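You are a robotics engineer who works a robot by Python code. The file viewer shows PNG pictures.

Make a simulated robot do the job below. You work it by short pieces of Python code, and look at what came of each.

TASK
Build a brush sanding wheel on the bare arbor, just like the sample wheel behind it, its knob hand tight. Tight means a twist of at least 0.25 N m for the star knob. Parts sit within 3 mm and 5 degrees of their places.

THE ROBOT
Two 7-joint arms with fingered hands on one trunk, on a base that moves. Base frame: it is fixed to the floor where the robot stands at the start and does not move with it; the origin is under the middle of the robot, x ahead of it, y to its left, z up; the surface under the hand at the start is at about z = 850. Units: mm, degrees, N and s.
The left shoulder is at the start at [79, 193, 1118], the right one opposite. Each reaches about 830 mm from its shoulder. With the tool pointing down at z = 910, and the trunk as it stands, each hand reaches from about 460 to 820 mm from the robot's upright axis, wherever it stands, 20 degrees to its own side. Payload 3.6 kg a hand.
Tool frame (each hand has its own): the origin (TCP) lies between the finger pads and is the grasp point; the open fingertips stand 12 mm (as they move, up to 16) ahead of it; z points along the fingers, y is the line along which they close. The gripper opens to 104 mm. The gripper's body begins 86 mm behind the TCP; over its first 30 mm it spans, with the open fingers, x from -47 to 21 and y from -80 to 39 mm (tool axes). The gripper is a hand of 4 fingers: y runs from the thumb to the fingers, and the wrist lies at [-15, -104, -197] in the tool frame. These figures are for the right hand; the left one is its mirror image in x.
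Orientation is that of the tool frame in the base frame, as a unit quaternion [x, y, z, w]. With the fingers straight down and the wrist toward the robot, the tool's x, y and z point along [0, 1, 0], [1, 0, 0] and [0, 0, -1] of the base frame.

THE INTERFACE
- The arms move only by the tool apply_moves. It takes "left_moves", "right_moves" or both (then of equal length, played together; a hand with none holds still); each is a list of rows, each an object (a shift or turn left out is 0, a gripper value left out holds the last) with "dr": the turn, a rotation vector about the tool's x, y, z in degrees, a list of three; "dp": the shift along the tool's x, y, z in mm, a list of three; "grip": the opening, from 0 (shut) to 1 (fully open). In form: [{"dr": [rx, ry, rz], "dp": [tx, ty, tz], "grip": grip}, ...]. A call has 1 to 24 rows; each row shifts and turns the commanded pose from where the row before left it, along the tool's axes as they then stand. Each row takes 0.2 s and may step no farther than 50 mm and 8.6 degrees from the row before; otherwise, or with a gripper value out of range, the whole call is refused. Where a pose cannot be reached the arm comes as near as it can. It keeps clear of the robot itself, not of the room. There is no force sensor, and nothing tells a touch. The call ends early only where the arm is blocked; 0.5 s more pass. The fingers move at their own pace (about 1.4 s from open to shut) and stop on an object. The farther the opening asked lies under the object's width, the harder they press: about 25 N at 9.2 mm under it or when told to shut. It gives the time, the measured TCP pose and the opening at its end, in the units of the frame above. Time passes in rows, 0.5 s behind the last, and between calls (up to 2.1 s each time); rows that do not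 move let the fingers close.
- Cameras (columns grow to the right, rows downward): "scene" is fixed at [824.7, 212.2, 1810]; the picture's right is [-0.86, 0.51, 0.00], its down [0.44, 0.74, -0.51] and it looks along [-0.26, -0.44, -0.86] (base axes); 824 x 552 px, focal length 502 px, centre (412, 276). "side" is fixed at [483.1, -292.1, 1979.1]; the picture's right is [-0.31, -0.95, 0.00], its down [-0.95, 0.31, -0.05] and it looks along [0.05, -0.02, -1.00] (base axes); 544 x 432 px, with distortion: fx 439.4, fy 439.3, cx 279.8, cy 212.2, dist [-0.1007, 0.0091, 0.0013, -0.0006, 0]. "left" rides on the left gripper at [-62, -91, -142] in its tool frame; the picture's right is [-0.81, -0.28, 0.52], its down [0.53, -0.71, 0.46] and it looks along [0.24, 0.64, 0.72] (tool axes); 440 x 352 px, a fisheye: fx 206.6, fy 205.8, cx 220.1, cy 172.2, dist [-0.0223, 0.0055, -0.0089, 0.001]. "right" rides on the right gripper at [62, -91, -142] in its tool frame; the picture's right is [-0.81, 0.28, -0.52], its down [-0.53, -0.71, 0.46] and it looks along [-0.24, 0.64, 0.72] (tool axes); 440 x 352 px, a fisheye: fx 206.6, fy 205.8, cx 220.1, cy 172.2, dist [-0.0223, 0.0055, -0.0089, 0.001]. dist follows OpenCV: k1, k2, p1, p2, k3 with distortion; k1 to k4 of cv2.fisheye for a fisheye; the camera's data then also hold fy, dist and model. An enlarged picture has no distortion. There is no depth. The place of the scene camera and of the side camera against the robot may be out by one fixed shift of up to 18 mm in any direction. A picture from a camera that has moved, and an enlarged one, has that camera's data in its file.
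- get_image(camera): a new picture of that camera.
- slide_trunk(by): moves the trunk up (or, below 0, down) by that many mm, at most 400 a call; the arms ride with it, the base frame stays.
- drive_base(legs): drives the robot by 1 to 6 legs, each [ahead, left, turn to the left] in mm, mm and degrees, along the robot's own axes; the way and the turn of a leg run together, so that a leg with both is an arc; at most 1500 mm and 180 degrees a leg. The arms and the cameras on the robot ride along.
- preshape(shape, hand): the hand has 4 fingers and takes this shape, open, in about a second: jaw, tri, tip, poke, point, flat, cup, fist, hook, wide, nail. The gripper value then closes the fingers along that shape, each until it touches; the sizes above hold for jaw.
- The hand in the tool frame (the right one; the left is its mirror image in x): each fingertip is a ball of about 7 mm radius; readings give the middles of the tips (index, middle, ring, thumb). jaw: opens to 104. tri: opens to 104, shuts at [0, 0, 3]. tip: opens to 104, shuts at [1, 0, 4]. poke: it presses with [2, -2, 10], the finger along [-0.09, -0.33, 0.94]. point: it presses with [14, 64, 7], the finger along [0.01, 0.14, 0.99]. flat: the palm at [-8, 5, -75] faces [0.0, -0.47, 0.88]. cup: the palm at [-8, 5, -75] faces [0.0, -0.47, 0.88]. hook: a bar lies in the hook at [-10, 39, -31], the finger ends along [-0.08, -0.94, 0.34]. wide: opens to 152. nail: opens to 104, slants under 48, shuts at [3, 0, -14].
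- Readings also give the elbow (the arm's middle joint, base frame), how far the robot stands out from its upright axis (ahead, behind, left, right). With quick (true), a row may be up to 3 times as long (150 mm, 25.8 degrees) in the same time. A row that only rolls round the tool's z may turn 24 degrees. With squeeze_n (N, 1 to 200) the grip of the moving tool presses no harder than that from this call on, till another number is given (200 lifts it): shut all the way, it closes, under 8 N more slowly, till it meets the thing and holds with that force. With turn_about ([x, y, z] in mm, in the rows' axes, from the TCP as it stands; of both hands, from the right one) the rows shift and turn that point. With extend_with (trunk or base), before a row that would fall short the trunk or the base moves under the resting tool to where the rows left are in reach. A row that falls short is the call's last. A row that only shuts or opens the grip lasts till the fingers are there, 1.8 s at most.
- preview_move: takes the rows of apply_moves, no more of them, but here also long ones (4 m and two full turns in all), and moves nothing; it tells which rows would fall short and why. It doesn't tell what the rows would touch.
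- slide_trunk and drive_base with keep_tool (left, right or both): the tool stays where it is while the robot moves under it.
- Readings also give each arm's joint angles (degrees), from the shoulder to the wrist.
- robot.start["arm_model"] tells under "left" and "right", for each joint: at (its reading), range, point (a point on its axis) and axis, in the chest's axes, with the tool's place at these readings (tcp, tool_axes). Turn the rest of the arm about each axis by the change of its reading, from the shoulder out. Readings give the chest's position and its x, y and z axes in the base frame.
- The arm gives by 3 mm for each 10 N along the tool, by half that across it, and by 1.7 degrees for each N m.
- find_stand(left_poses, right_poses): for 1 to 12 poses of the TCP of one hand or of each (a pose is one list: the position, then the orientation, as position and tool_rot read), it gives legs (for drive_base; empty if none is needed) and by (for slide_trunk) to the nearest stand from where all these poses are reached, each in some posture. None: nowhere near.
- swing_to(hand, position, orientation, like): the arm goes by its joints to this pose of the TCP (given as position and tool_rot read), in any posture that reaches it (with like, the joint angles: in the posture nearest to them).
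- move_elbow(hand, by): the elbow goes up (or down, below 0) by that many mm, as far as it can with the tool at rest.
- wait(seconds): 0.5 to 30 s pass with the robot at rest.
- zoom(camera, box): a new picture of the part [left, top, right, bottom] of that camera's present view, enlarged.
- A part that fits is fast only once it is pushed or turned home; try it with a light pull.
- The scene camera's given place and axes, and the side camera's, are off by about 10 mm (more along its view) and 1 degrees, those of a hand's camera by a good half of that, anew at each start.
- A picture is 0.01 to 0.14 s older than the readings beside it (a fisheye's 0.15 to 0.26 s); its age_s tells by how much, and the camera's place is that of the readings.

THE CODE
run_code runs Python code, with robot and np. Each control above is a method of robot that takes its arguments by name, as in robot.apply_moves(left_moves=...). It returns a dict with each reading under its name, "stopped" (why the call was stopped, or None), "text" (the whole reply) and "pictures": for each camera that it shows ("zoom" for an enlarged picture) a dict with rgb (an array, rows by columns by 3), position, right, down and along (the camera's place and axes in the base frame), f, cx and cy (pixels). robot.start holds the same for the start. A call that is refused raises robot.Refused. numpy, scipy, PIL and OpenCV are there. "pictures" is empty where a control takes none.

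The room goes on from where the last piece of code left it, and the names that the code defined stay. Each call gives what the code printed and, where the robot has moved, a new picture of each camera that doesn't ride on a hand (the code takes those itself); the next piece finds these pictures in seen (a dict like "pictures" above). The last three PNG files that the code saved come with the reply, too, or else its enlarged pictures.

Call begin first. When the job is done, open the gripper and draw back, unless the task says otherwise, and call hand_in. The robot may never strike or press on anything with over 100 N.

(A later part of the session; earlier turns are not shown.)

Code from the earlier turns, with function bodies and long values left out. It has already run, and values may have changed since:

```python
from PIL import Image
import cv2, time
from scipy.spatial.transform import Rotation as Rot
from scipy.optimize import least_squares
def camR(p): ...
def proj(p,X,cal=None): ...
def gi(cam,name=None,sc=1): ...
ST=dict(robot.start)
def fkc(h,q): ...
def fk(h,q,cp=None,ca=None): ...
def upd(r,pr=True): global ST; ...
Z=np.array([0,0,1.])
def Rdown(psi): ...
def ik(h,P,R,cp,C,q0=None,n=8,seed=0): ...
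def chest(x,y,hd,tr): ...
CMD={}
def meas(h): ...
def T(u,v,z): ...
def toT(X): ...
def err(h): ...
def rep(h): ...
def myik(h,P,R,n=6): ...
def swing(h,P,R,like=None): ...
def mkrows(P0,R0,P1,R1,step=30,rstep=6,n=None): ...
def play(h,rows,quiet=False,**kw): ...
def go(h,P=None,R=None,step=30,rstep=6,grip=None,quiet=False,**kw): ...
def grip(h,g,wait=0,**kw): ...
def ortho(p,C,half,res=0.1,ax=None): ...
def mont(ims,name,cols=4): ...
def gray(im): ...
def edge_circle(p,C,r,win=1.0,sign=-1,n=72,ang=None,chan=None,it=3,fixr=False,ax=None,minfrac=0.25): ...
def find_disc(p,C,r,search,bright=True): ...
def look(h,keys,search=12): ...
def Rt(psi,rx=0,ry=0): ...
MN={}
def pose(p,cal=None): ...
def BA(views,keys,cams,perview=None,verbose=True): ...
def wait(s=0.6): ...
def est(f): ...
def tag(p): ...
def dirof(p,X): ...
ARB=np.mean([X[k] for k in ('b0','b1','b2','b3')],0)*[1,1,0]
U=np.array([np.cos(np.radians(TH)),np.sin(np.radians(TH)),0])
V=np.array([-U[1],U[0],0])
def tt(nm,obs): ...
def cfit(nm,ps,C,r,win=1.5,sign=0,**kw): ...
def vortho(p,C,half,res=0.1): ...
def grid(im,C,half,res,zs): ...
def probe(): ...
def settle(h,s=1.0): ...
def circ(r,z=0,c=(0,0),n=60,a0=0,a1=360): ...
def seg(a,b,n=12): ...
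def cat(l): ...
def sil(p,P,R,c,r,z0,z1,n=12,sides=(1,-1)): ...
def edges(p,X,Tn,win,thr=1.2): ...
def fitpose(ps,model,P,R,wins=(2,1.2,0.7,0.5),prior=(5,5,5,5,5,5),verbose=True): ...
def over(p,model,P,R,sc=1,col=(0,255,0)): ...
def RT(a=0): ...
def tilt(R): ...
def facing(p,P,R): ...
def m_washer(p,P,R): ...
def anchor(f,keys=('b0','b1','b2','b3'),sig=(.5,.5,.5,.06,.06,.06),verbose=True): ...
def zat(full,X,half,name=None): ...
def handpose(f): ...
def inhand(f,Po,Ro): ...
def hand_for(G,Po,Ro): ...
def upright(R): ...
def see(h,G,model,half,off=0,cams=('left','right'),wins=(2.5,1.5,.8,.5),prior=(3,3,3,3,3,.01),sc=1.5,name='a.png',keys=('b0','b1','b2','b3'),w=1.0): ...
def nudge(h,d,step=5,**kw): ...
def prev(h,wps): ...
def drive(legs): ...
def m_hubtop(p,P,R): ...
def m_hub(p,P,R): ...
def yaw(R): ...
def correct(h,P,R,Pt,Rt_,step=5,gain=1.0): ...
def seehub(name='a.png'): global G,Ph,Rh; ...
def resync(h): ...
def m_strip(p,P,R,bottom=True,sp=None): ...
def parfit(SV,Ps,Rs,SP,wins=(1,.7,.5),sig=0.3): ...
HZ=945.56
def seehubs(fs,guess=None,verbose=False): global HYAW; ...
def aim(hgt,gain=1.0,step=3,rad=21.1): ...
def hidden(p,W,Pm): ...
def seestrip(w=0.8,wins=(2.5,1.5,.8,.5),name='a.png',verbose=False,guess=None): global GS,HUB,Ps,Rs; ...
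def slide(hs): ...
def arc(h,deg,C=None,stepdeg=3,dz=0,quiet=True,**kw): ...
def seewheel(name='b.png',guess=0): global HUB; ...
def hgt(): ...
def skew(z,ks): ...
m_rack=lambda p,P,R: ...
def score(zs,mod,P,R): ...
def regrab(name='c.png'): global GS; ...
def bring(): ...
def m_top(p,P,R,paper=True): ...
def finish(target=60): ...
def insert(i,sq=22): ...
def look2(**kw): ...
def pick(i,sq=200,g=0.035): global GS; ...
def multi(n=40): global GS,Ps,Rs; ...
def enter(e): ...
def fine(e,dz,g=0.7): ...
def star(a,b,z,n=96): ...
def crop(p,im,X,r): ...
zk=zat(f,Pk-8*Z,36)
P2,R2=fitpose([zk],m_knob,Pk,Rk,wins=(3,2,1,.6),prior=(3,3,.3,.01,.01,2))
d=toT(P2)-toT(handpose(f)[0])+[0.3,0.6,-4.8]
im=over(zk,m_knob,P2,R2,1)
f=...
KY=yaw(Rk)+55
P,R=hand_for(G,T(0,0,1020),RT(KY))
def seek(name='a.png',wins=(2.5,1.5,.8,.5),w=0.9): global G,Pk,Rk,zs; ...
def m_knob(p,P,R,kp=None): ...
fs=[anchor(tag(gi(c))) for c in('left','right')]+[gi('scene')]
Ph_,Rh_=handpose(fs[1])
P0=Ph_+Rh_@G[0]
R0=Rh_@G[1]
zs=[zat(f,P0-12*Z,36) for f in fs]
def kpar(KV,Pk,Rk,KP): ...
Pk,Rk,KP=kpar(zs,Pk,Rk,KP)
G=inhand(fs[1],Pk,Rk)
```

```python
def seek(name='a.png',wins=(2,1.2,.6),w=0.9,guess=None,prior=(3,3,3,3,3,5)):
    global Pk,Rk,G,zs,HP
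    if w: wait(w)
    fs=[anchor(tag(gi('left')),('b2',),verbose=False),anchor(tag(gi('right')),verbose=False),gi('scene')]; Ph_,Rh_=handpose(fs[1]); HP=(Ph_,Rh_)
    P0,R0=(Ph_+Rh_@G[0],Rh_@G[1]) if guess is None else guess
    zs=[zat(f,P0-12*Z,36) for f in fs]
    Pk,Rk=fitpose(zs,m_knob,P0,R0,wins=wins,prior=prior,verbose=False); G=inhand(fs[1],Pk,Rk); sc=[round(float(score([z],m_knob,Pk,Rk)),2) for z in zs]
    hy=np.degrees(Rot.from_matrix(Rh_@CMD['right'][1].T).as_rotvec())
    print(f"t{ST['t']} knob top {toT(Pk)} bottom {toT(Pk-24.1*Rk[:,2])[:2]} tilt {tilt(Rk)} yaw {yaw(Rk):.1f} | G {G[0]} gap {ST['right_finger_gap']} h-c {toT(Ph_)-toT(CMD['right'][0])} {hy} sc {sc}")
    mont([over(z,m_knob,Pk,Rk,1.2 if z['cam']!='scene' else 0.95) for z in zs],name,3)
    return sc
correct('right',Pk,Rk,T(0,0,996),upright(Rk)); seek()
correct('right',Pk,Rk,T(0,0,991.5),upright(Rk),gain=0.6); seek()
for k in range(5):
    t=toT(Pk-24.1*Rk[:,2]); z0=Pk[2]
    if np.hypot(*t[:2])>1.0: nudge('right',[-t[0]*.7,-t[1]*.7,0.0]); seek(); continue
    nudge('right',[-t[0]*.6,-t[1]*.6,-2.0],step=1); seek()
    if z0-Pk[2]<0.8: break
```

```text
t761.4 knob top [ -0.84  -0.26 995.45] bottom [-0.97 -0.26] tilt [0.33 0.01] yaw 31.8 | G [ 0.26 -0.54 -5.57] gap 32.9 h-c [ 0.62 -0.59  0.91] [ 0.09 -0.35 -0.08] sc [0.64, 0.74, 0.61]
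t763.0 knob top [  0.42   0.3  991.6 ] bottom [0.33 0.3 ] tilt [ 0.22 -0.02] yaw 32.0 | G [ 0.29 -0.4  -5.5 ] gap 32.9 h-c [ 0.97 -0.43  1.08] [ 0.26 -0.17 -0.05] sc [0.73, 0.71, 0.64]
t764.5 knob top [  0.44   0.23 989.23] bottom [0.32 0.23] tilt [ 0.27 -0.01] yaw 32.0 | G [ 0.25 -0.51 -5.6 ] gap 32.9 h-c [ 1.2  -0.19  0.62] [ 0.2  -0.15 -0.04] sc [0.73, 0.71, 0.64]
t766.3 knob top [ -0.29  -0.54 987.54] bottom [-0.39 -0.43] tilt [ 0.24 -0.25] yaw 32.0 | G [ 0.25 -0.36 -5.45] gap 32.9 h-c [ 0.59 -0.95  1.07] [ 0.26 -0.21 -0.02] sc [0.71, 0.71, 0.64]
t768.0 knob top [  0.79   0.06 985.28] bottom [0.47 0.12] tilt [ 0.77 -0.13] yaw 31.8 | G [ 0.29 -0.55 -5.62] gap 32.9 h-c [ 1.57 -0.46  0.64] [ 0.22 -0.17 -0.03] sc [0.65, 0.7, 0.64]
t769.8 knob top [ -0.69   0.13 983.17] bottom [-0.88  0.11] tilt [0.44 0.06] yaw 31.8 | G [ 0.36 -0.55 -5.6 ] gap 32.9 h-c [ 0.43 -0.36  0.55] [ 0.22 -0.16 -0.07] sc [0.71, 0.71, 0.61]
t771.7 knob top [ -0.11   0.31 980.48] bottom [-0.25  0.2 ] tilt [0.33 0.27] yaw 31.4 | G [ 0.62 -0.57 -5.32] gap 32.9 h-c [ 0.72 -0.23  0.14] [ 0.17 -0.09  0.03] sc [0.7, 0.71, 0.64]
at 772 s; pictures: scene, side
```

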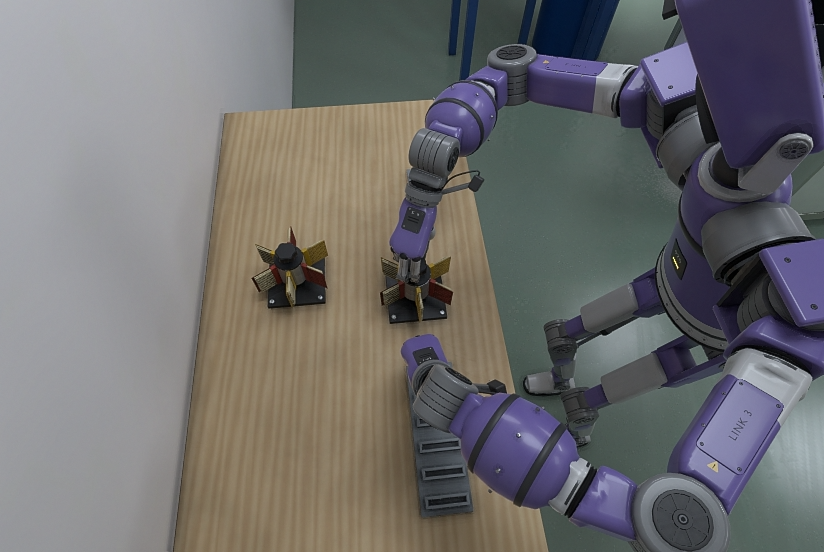

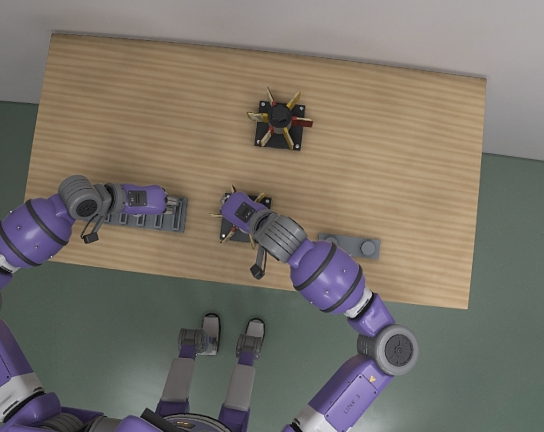

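```python
for k in range(4):
    t=toT(Pk-24.1*Rk[:,2]); z0=Pk[2]
    nudge('right',[-t[0]*.3,-t[1]*.3,-1.5],step=0.8); seek(name='k.png')
    if z0-Pk[2]<0.6: break
def sideview(name='b.png'):
    z=zat(anchor(tag(gi('left')),('b2',),verbose=False),T(0,0,962),36)
    Image.fromarray(grid(vortho(z,T(0,0,965),(34,24),0.08),T(0,0,965),0,0.08,range(945,990,5))).save(name)
sideview()
```

```text
t773.2 knob top [ -0.13   0.26 980.45] bottom [-0.28  0.18] tilt [0.35 0.19] yaw 31.6 | G [ 0.59 -0.58 -5.85] gap 32.9 h-c [ 0.61 -0.2   1.08] [ 0.22 -0.14  0.02] sc [0.71, 0.72, 0.64]
at 773 s; pictures: scene, side, b.png
```

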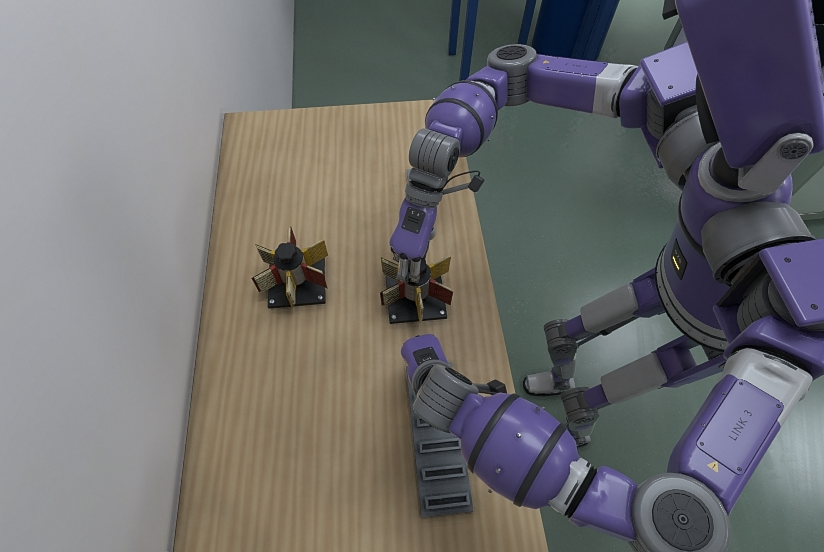

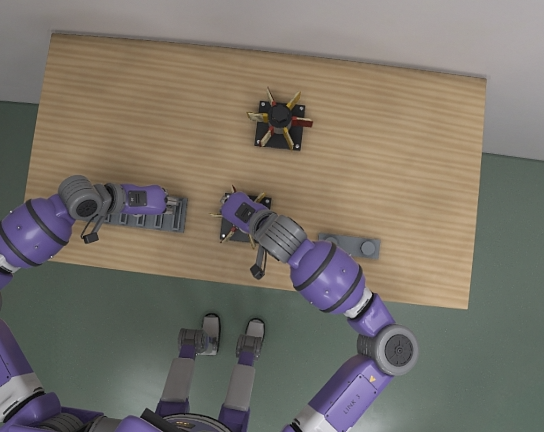

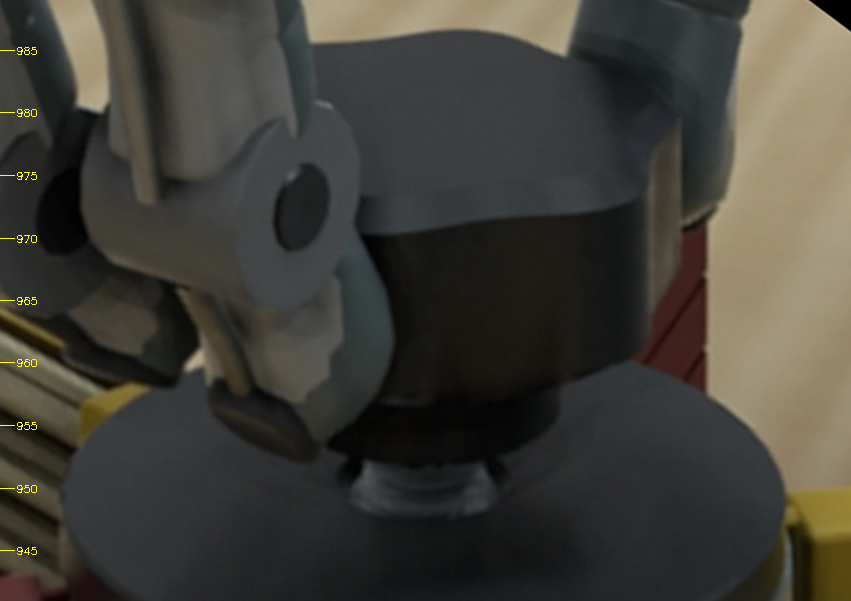

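```python
def hpsi(): 
    y=CMD['right'][1][:,1]; return float(np.degrees(np.arctan2(y@V,y@U)))
def kaxis():
    # point of the commanded hand that stands over the arbor's axis
    return (ARB+(CMD['right'][0]-HP[0]))*[1,1,0]
print(hpsi())
AX=kaxis()
arc('right',-30,C=AX,stepdeg=4,dz=-0.15); seek(name='k.png')
arc('right',-40,C=kaxis(),stepdeg=4,dz=-0.2); seek(name='b.png'); print(ST['right_joint angles'],ST['right_fingertips'])
```

```text
60.73466771298915
t776.0 knob top [ -0.2    0.16 980.21] bottom [-0.23  0.06] tilt [0.07 0.25] yaw 3.0 | G [ 0.18 -0.56 -6.02] gap 33.8 h-c [0.15 0.02 0.83] [ 0.12 -0.17  0.34] sc [0.86, 0.67, 0.7]
t779.2 knob top [  0.11   0.19 980.13] bottom [0.07 0.11] tilt [0.1  0.19] yaw -35.7 | G [-0.19 -1.01 -5.48] gap 32.3 h-c [0.81 0.27 1.48] [ 0.15 -0.29  0.19] sc [0.83, 0.65, 0.88]
[88.3, 33.5, -70.8, 116.5, 35.5, -98.4, 79.9] [[8.6, 21.3, 3.9], [-7.8, 21.6, 4.1], [-24.9, -4.1, -65.3], [0.0, -26.5, 2.9]]
at 779 s; pictures: scene, side
```

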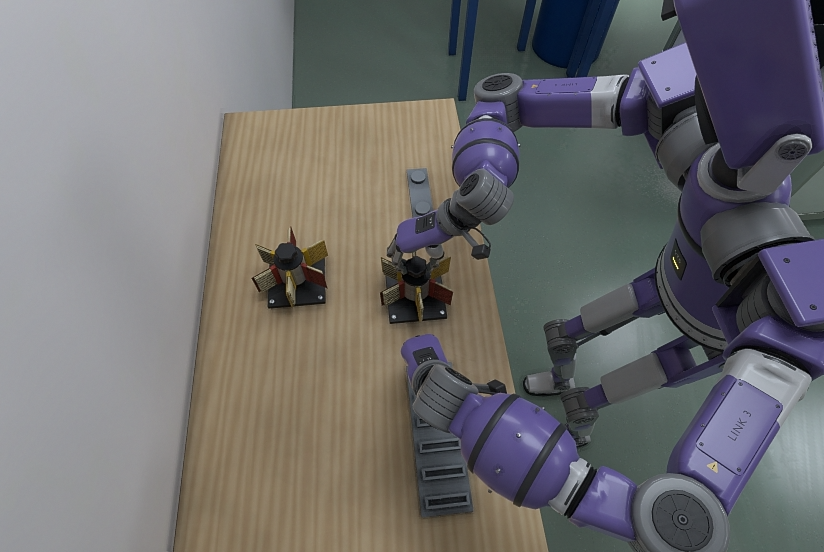

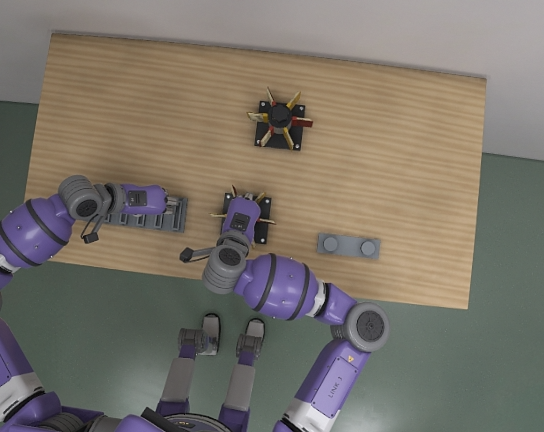

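```python
LOG=[]
def center(psi,ztop):
    """open hand: bring it over the axis at this yaw"""
    off=CMD['right'][0]-HP[0]
    P=ARB+(ztop-5.3)*Z+Rt(psi)@np.array([0,0.6,0])+off
    go('right',P,Rt(psi),step=20,rstep=7,quiet=True); wait(0.5)
    f=tag(gi('right')); Rc=camR(f)@MN['right'][1].T; Pm,Rm=f['meas']; Pe=0.5*(Pm+f['position']-Rc@(MN['right'][0]+[0,0,.7]))
    d=(P-off)-Pe
    if np.linalg.norm(d)>1.3: go('right',CMD['right'][0]+0.7*d,quiet=True); Pe=Pe+0.7*d
    return (ARB+(CMD['right'][0]-Pe))*[1,1,0]
def stroke(deg=120,sq=14,top=116,pitch=1.5,name='k.png'):
    global Pk,Rk
    grip_q(0.56)
    y0=yaw(Rk); psi=y0+30+60*np.floor((top-(y0+30))/60+0.5); z0=Pk[2]
    C=center(psi,Pk[2])
    grip_q(0.0,2,squeeze_n=sq)
    arc('right',-deg,C=C,stepdeg=5,dz=-pitch*deg/360)
    sc=seek(name=name,guess=(T(0,0,z0-pitch*deg/360),RT(y0-deg+2)),prior=(1,1,2,1,1,6),wins=(3,2,1,.5))
    turned=(y0-yaw(Rk))%360; LOG.append((ST['t'],deg,turned,Pk[2])); print(f'   from psi {psi:.0f}: hand {deg}, knob {turned:.1f}, sank {z0-Pk[2]:.2f}')
    return turned,sc
def grip_q(g,wait=0,**kw): play('right',[{'grip':g}]+[{}]*wait,True,**kw)
for k in range(3):
    tn,sc=stroke()
    if tn<108 or min(sc)<0.45: break
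sideview()
```

```text
t793.9 knob top [  0.04   0.22 979.6 ] bottom [-0.03  0.11] tilt [0.18 0.25] yaw -157.7 | G [ 1.69 -1.66 -5.65] gap 29.6 h-c [ 0.63 -2.34  0.5 ] [ 0.02 -0.25  0.38] sc [0.82, 0.72, 0.86]
   from psi 114: hand 120, knob 122.0, sank 0.53
t808.2 knob top [  0.07   0.15 979.09] bottom [0.05 0.01] tilt [0.03 0.34] yaw 82.1 | G [ 1.43 -2.04 -5.02] gap 31.2 h-c [-0.23 -2.08  1.69] [ 0.13 -0.22  0.1 ] sc [0.8, 0.69, 0.89]
   from psi 112: hand 120, knob 120.2, sank 0.50
t822.4 knob top [ -0.     0.17 978.59] bottom [-0.03  0.04] tilt [0.08 0.3 ] yaw -39.1 | G [ 1.04 -1.83 -5.19] gap 30.9 h-c [ 0.18 -1.51  1.8 ] [ 0.3  -0.54  0.09] sc [0.84, 0.77, 0.9]
   from psi 112: hand 120, knob 121.3, sank 0.51
at 822 s; pictures: scene, side, b.png
```

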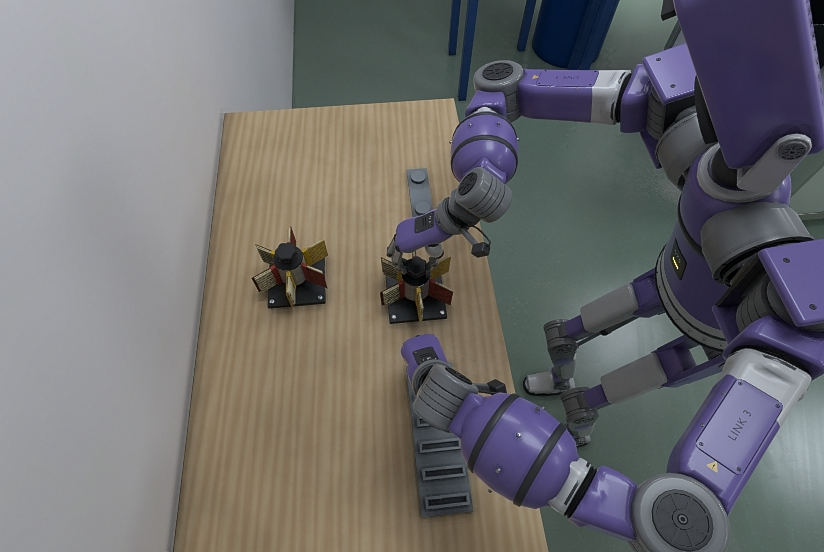

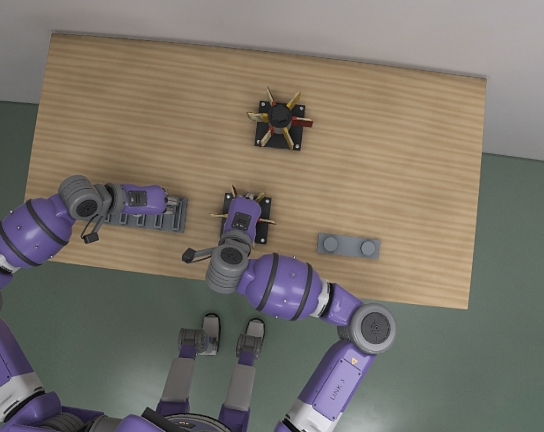

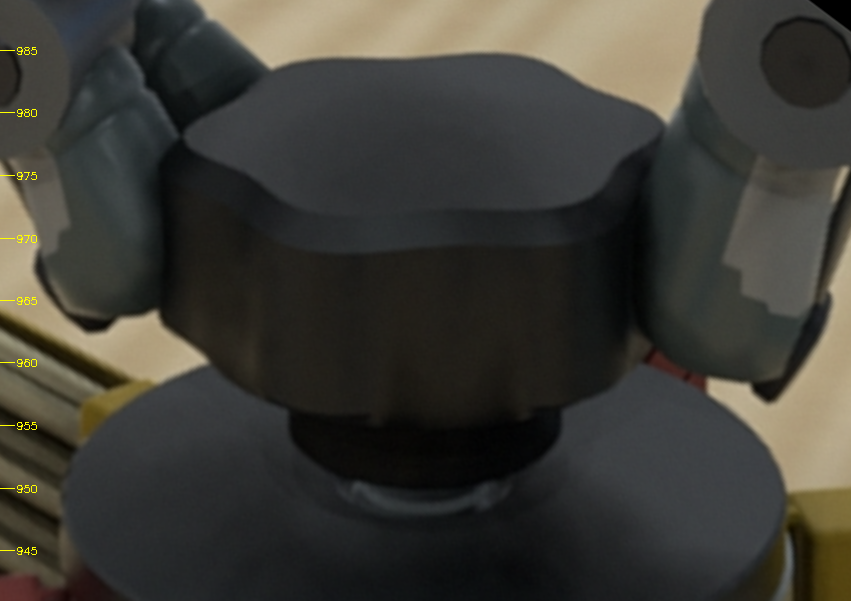

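```python
for k in range(6):
    tn,sc=stroke()
    if tn<108 or min(sc)<0.45: break
grip_q(0.56); go('right',CMD['right'][0]+60*Z,step=12,quiet=True); go('right',T(0,-190,1030),Rt(60))
wait(1); fd=gi('side'); z=zat(fd,T(0,0,HZ),88,'c.png')
```

```text
t837.4 knob top [  0.05   0.36 978.27] bottom [0.01 0.25] tilt [0.09 0.25] yaw -156.4 | G [-0.18 -1.91 -4.71] gap 31.8 h-c [ 0.5  -0.28  2.58] [-0.05 -0.16  0.25] sc [0.82, 0.68, 0.88]
   from psi 111: hand 120, knob 117.3, sank 0.32
t851.8 knob top [  0.11   0.27 977.71] bottom [0.12 0.15] tilt [-0.04  0.27] yaw 83.1 | G [ 1.57 -1.54 -4.55] gap 30.9 h-c [-0.07  0.28  3.95] [ 0.44 -0.37  0.51] sc [0.82, 0.65, 0.89]
   from psi 114: hand 120, knob 120.5, sank 0.56
t866.2 knob top [  0.06   0.12 977.06] bottom [0.05 0.01] tilt [0.01 0.27] yaw -38.7 | G [ 1.85 -1.35 -4.74] gap 29.3 h-c [ 1.58 -0.64  4.35] [ 0.18 -0.47  0.19] sc [0.79, 0.57, 0.89]
   from psi 113: hand 120, knob 121.9, sank 0.65
t881.1 knob top [  0.     0.25 976.66] bottom [-0.02  0.18] tilt [0.05 0.19] yaw -155.9 | G [-0.55 -0.78 -5.7 ] gap 29.3 h-c [ 2.03 -0.07  5.76] [-0.01 -0.6   0.12] sc [0.82, 0.71, 0.9]
   from psi 111: hand 120, knob 117.1, sank 0.39
t896.2 knob top [ -0.05   0.3  976.25] bottom [-0.09  0.2 ] tilt [0.09 0.25] yaw 88.0 | G [-0.65 -1.93 -5.27] gap 31.4 h-c [-1.01  0.44  5.22] [ 0.23 -0.39  0.56] sc [0.81, 0.66, 0.9]
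   from psi 114: hand 120, knob 116.1, sank 0.41
t911.7 knob top [  0.04   0.22 975.6 ] bottom [0.01 0.11] tilt [0.07 0.26] yaw -31.9 | G [ 1.03 -1.15 -4.84] gap 31.9 h-c [-0.43 -0.18  6.66] [ 0.18 -0.22  0.24] sc [0.78, 0.68, 0.91]
   from psi 118: hand 120, knob 119.9, sank 0.65
right T [   0.26 -188.4  1034.7 ] err [0.9  1.35 4.7 ] [ 0.4  -0.47  0.44] gap 57.7 q [103.0, 68.4, -76.1, 96.8, 108.3, -63.7, -36.2] stopped None
at 919 s; pictures: scene, side, c.png
```

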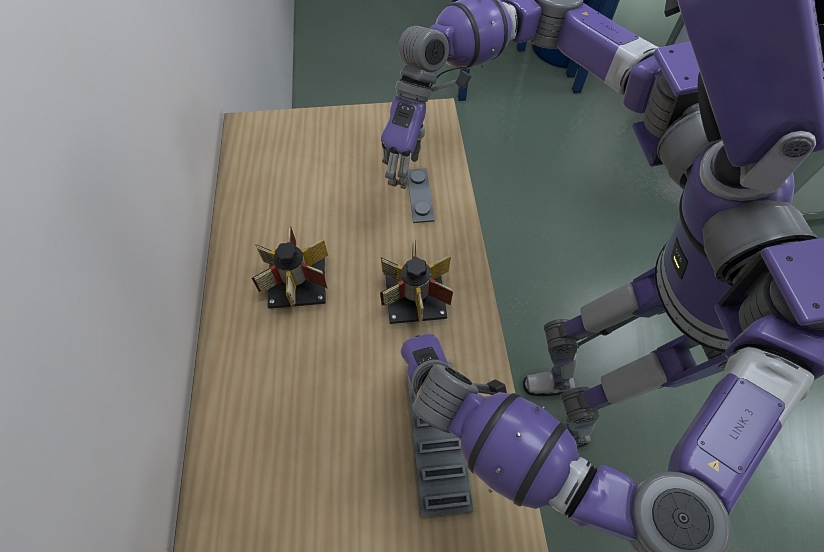

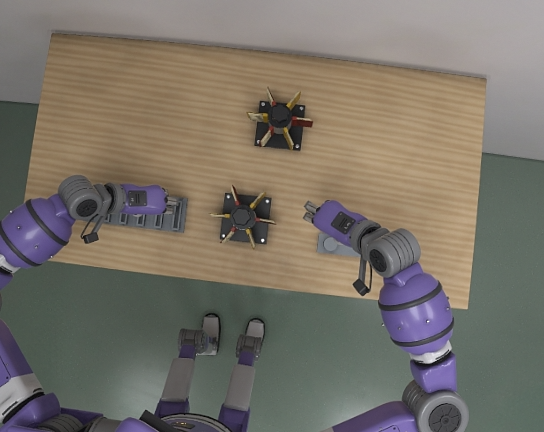

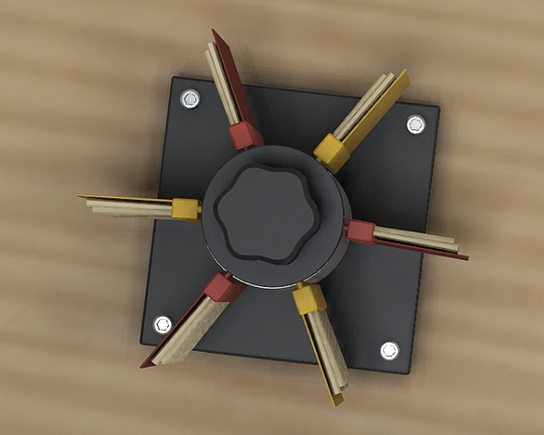

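```python
def panels(C,y0,name,cam='side'):
    f=gi(cam); ims=[]; zs=[]
    for k in range(6):
        R=RT(y0+60*k); c=C+R@[56,0,0]; z=zat(f,c,36); zs.append(z)
        im=ortho(z,c,(10,32),0.08,ax=(-R[:,1],R[:,0])); w=im.shape[1]//2
        for s,col in((0,(0,255,0)),(5,(0,160,255)),(-5,(0,160,255))):
            a=np.radians(s); pts=[(21.2+x*np.cos(a)+2.9*np.sin(a),x*np.sin(a)-2.9*np.cos(a)) for x in(57,66)]
            q=[(int(round(w-y/0.08)),int(round(im.shape[0]//2-(x-56)/0.08))) for x,y in pts]; cv2.line(im,q[0],q[1],col,1)
        cv2.line(im,(w,im.shape[0]-1),(w,im.shape[0]-90),(0,255,0),1)
        ims.append(im)
    mont(ims,name,6); return zs
zs6=panels(T(0,0.1,944.5),29.62,'a.png')
zs7=panels(T(250.06,-60.28,944.5),30,'b.png')
```

```text
at 919 s; pictures: a.png, b.png
```

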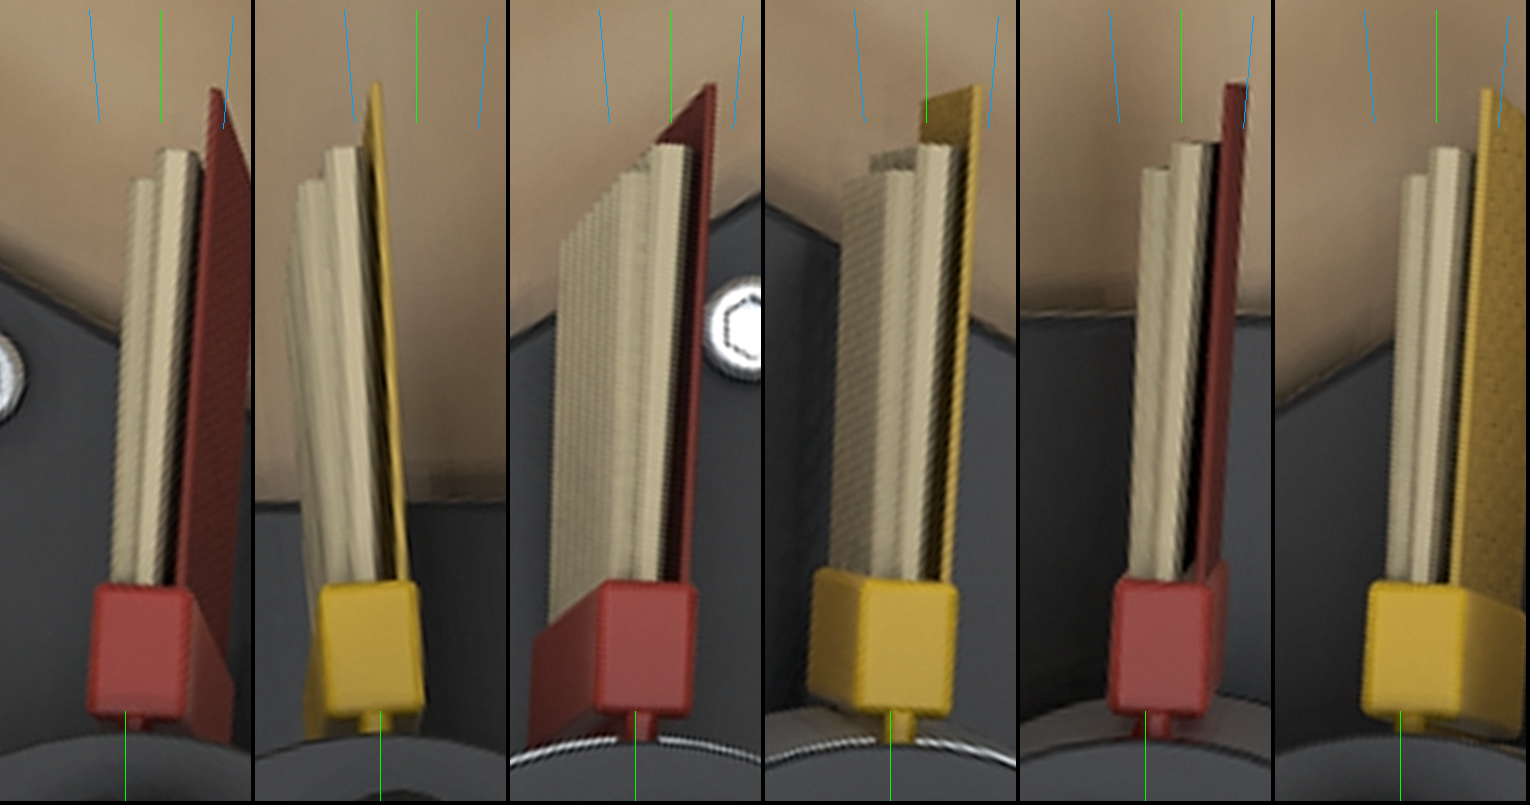

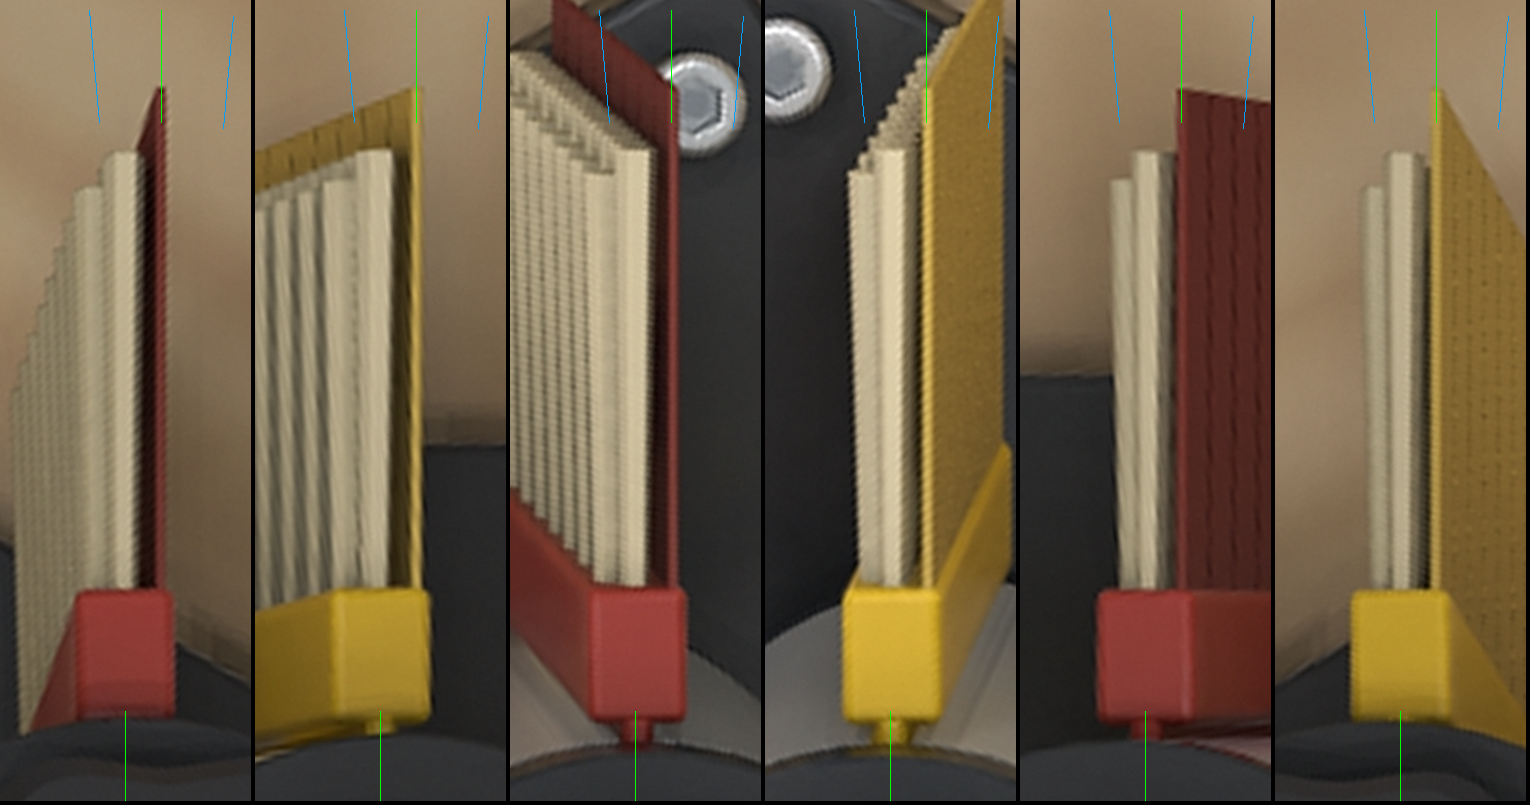

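```python
go('left',T(-20,200,1020),Rt(-60))
upd(robot.preshape(shape='poke',hand='right'),False); upd(robot.preshape(shape='poke',hand='left'),False); wait(1)
print(ST['right_fingertips'],ST['left_fingertips'])
resync('left'); resync('right')
def m_flap(p,P,R):
    return cat([seg([10.3,3.8,-.5],[19.2,3.8,-.5],10),seg([10.3,-3.8,-.5],[19.2,-3.8,-.5],10),seg([20,-3,-.5],[20,3,-.5],5)])
def skews(ks=range(6),C=None,y0=None):
    """skew from the first bristle row's bright top, seen from above"""
    C=T(0,0.1,943.3) if C is None else C; y0=WY if y0 is None else y0; f=gi('side'); out=[]
    for k in ks:
        R=RT(y0+60*k); z=zat(f,C+R@[56,0,0],36); best=None
        # slide a model of the paper's top edge + spine sideways and take the best edge match
        g=cv2.GaussianBlur(z['rgb'].astype(np.float32),(0,0),0.6); xs=np.arange(24,54,1.0); ys=np.arange(-4.4,3.0,0.1)
        xx,yy=np.meshgrid(xs,ys); L=np.c_[xx.ravel(),yy.ravel(),np.zeros(xx.size)]
        for s in np.arange(-7,7.01,0.2):
            Rk_=RT(y0+60*k+s); uv=(proj(z,C+R@[21.3,0,0]+L@Rk_.T)-.5).astype(np.float32).reshape(len(ys),len(xs),2)
            I=cv2.remap(g,uv[...,0],uv[...,1],cv2.INTER_LINEAR)[...,2].mean(1)
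            sc=I[(ys>-0.9)&(ys<0.4)].mean()-I[(ys>-2.4)&(ys<-1.5)].mean()
            if best is None or sc>best[0]: best=(sc,s)
        out.append(round(float(best[1]),1))
    return out
WY=29.5
print('sample',skews(C=T(250.06,-60.28,943.3),y0=30)); print('mine',skews())
mont([zat(tag(gi('left')),CMD['right'][0]+30*Z,90)['rgb'],zat(tag(gi('right')),CMD['left'][0]+30*Z,90)['rgb']],'a.png')
```

```text
left T [ -21.25  199.62 1018.9 ] err [-1.29  0.17 -1.1 ] [ 0.22  0.13 -0.03] gap 24.0 q [113.4, 56.5, -92.2, 109.8, 95.1, -51.8, -8.9] stopped None
[[3.3, 0.5, 2.6], [-8.9, -4.3, -47.0], [-24.4, -6.6, -55.2], [6.3, -3.0, -41.5]] [[-1.9, 1.5, 3.1], [8.7, -3.1, -46.8], [25.2, -6.5, -55.2], [-5.4, -2.3, -40.7]]
sample [0.0, 0.0, -0.2, 0.0, 0.0, 0.2]
mine [-4.0, 3.2, -3.0, -4.0, -3.6, -3.8]
at 926 s; pictures: scene, side, a.png
```

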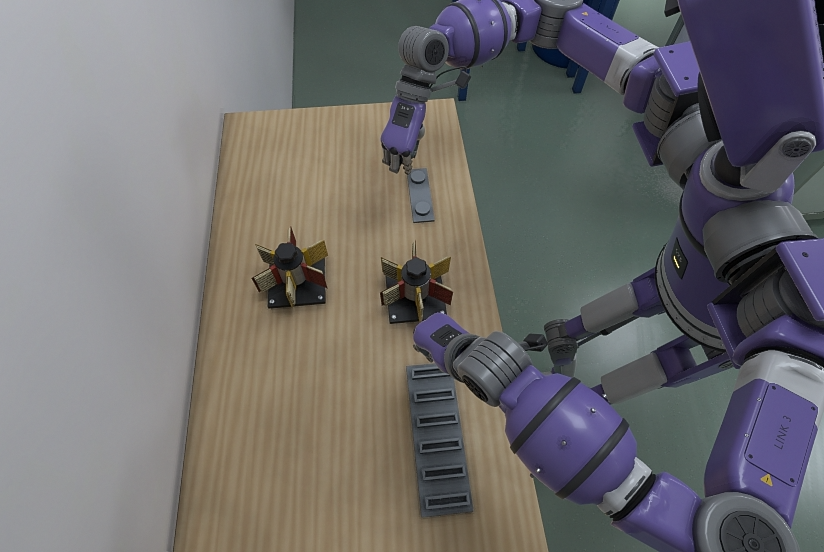

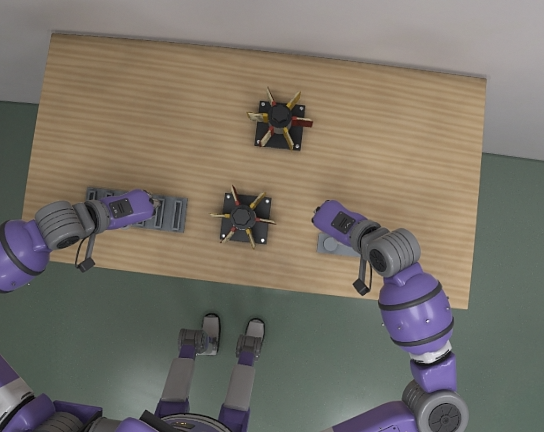

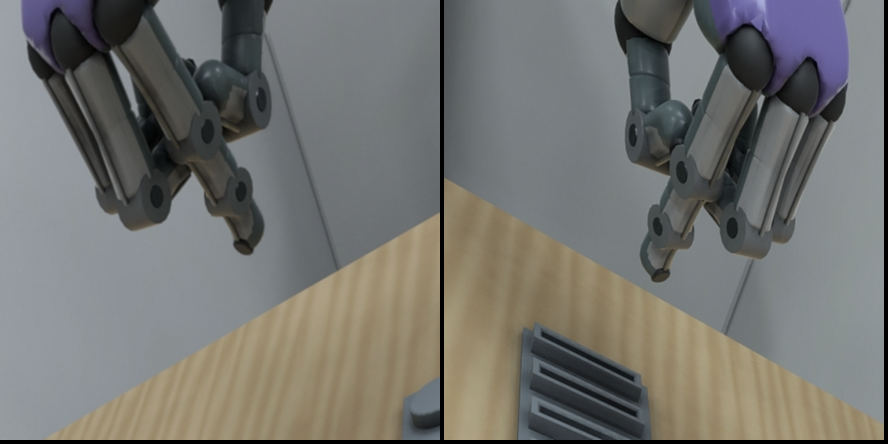

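```python
def estP(h):
    f=tag(gi(h)); Rc=camR(f)@MN[h][1].T; Pm,Rm=f['meas']; return 0.5*(Pm+f['position']-Rc@(MN[h][0]+[0,0,.7]))
PLAN={4:('right',45),5:('right',90),3:('right',10),1:('left',-45),2:('left',-10),0:('left',-90)}
PARK={'right':(T(0,-200,1020),60),'left':(T(-20,200,1020),-60)}
def straighten(k,s,off=10.9):
    h,psi=PLAN[k]; R=RT(WY+60*k); Rh_=Rt(psi); sg=np.sign(s); tip=np.array(ST[h+'_fingertips'][0]); tip=np.array([2.6 if h=='right' else -2.4,0.8,3.0])
    def at(y,z): return T(0,0.1,z)+R@[73,y,0]-Rh_@tip
    y0=sg*(off+9)
    go(h,at(y0,1010),Rh_,quiet=True); go(h,at(y0,960),step=12,quiet=True); go(h,at(y0,940),step=6,quiet=True)
    go(h,at(sg*(off+5.5),940),step=2,quiet=True); wait(0.6)
    d=at(sg*off,940)-estP(h); d[2]=0
    go(h,CMD[h][0]+d,step=0.7,quiet=True); wait(0.6); e=R.T@(estP(h)-at(sg*off,940))
    im=zat(tag(gi(h)),T(0,0,940)+R@[62,0,0],35)['rgb']
    go(h,CMD[h][0]+R@[0,sg*8,0],step=2,quiet=True); go(h,CMD[h][0]+70*Z,step=15,quiet=True)
    go(h,PARK[h][0],Rt(PARK[h][1]),quiet=True); wait(0.6); s1=skews([k])[0]
    print('strip',k,'was',s,'now',s1,'finger error',e); return s1,im
s1,im=straighten(4,-3.6); mont([im],'a.png'); print(skews())
```

```text
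strip 4 was -3.6 now 0.4 finger error [0.47 1.43 0.74]
[-3.8, 3.4, -3.0, -3.8, 0.4, -3.6]
at 938 s; pictures: scene, side, a.png
```

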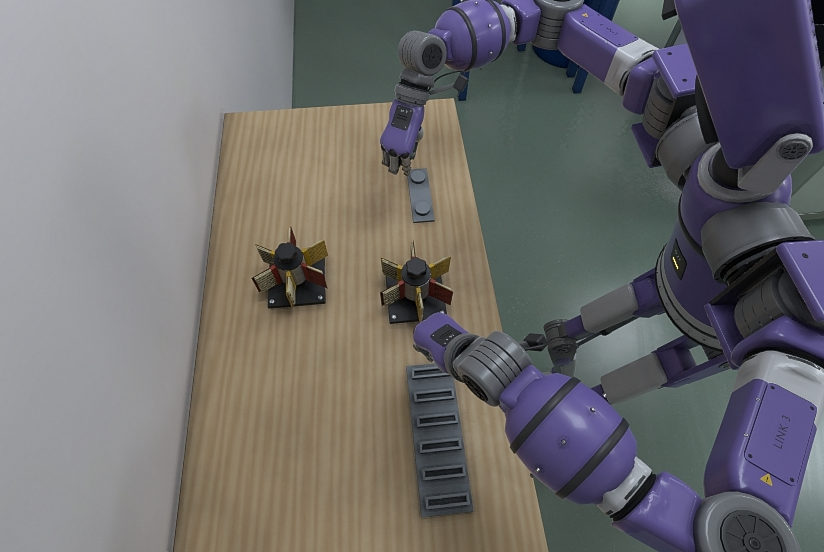

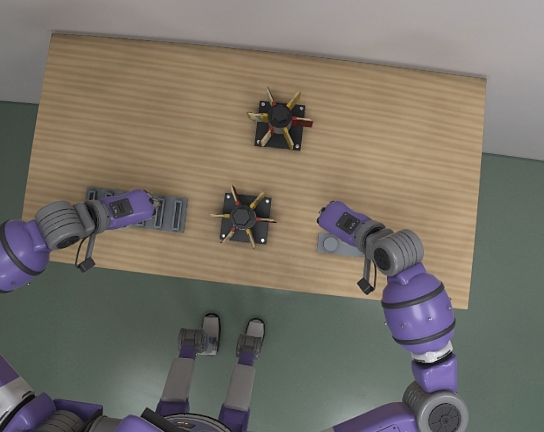

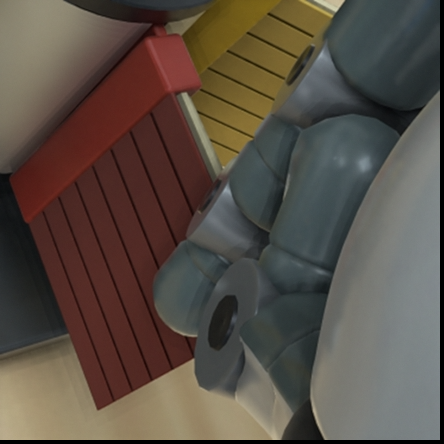

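```python
S=skews(); ims=[]
for k in(5,3,1,2,0):
    s1,im=straighten(k,S[k],off=10.6); ims.append(im)
mont(ims,'b.png',3); print(skews())
```

```text
strip 5 was -3.6 now 0.2 finger error [-0.03 -0.04  1.32]
strip 3 was -3.8 now -0.6 finger error [-0.17  0.99  0.45]
strip 1 was 3.4 now -2.0 finger error [0.68 0.43 0.34]
strip 2 was -3.0 now 0.0 finger error [-1.66  1.2  -0.33]
strip 0 was -3.8 now 0.2 finger error [-1.32 -0.48  0.07]
[0.2, -2.0, 0.0, -0.8, 0.6, 0.2]
at 1005 s; pictures: scene, side, b.png
```

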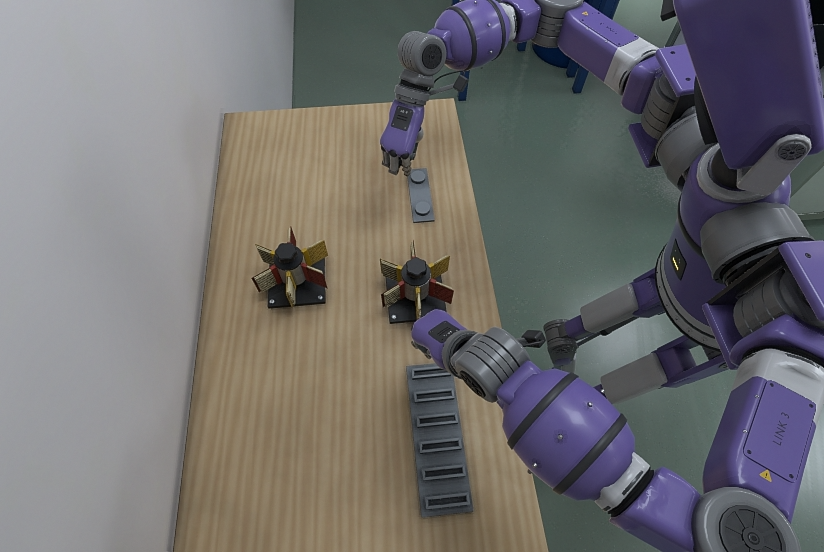

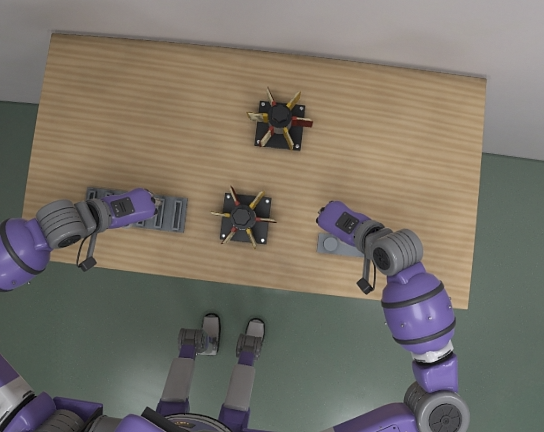

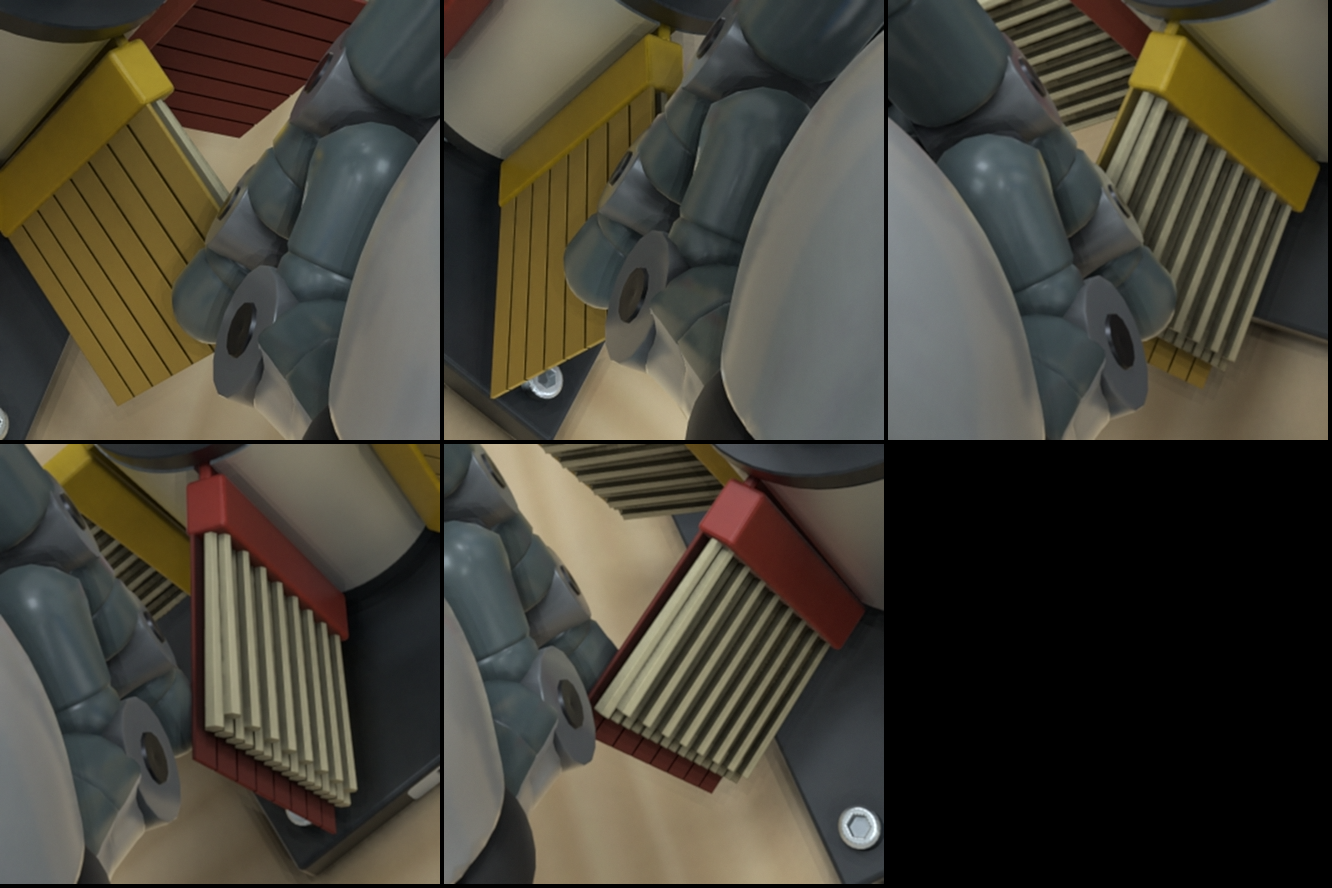

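```python
s1,im=straighten(1,-2.0,off=10.6); print(skews())
go('left',T(0,200,940),Rt(-80),quiet=True)
upd(robot.preshape(shape='tri',hand='right'),False); grip_q(0.56); resync('right')
go('right',T(0,0,1030),Rt(60),quiet=True); go('right',T(0,0,1000),step=10,quiet=True)
sc=seek(name='k.png',guess=(T(0,0,975.6),RT(-32)),prior=(1,1,2,1,1,6),wins=(3,2,1,.5))
go('right',CMD['right'][0]+(970.5-HP[0][2])*Z,step=6,quiet=True); sc=seek(name='k.png',guess=(Pk,Rk),prior=(1,1,2,1,1,6))
tn,sc=stroke(name='k.png'); sideview()
```

```text
strip 1 was -2.0 now 0.4 finger error [-0.46  0.69 -0.07]
[0.2, 0.4, 0.0, -0.8, 0.6, 0.2]
t1026.5 knob top [  0.02   0.23 975.43] bottom [-0.08  0.12] tilt [0.24 0.27] yaw -32.0 | G [ 1.08  2.   27.46] gap 58.1 h-c [-0.04 -2.25  2.88] [ 0.39 -0.19  0.24] sc [0.82, 0.9, 0.62]
t1029.2 knob top [ -0.04   0.2  975.42] bottom [-0.08  0.06] tilt [0.1  0.31] yaw -32.0 | G [ 0.51  1.93 -4.58] gap 58.1 h-c [-0.55 -1.7   3.2 ] [ 0.38 -0.22  0.25] sc [0.72, 0.84, 0.65]
t1040.4 knob top [ -0.04   0.14 974.98] bottom [0.02 0.04] tilt [-0.14  0.25] yaw -148.9 | G [ 0.69 -1.31 -5.93] gap 30.4 h-c [ 0.2  -1.83  2.64] [ 0.27 -0.49  0.48] sc [0.8, 0.54, 0.93]
   from psi 118: hand 120, knob 116.9, sank 0.43
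at 1040 s; pictures: scene, side, b.png
```

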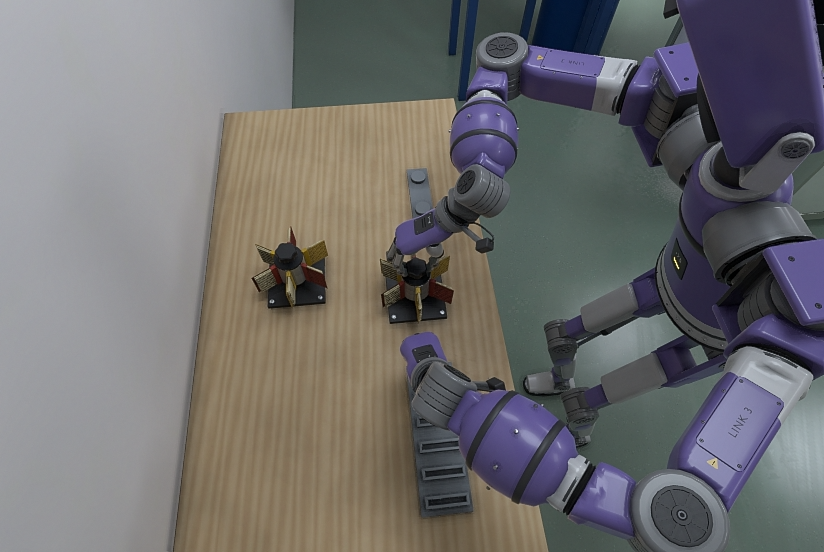

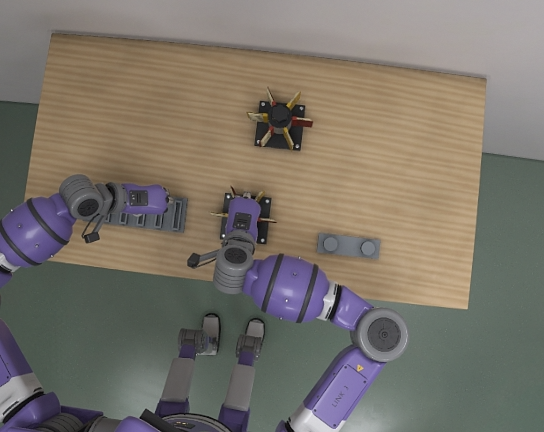

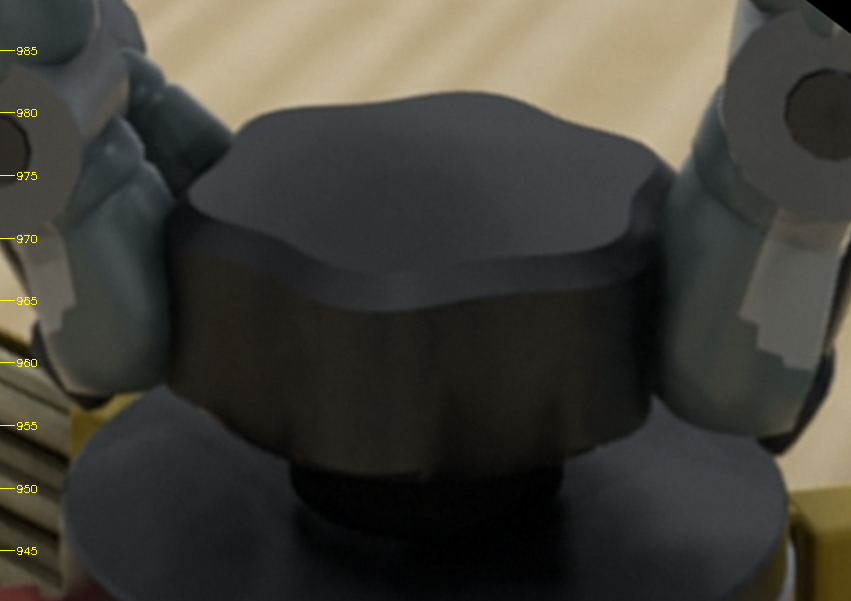

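```python
print(ST.keys() if hasattr(ST,'keys') else ST)
print(hpsi())
```

```text
dict_keys(['stopped', 'text', 't', 'left_position', 'left_tool_rot', 'left_finger_gap', 'left_shape', 'left_fingertips', 'left_joint angles', 'left_elbow', 'right_position', 'right_tool_rot', 'right_finger_gap', 'right_shape', 'right_fingertips', 'right_joint angles', 'right_elbow', 'trunk travel left (down, up)', 'robot x, y, heading', 'stands out', 'chest position', 'chest axes', 'pictures', 'arm_model', "left joints allow a turn about the tool's z of", "right joints allow a turn about the tool's z of"])
-1.9931124875324446
at 1040 s; pictures: none, as the robot has not moved
```

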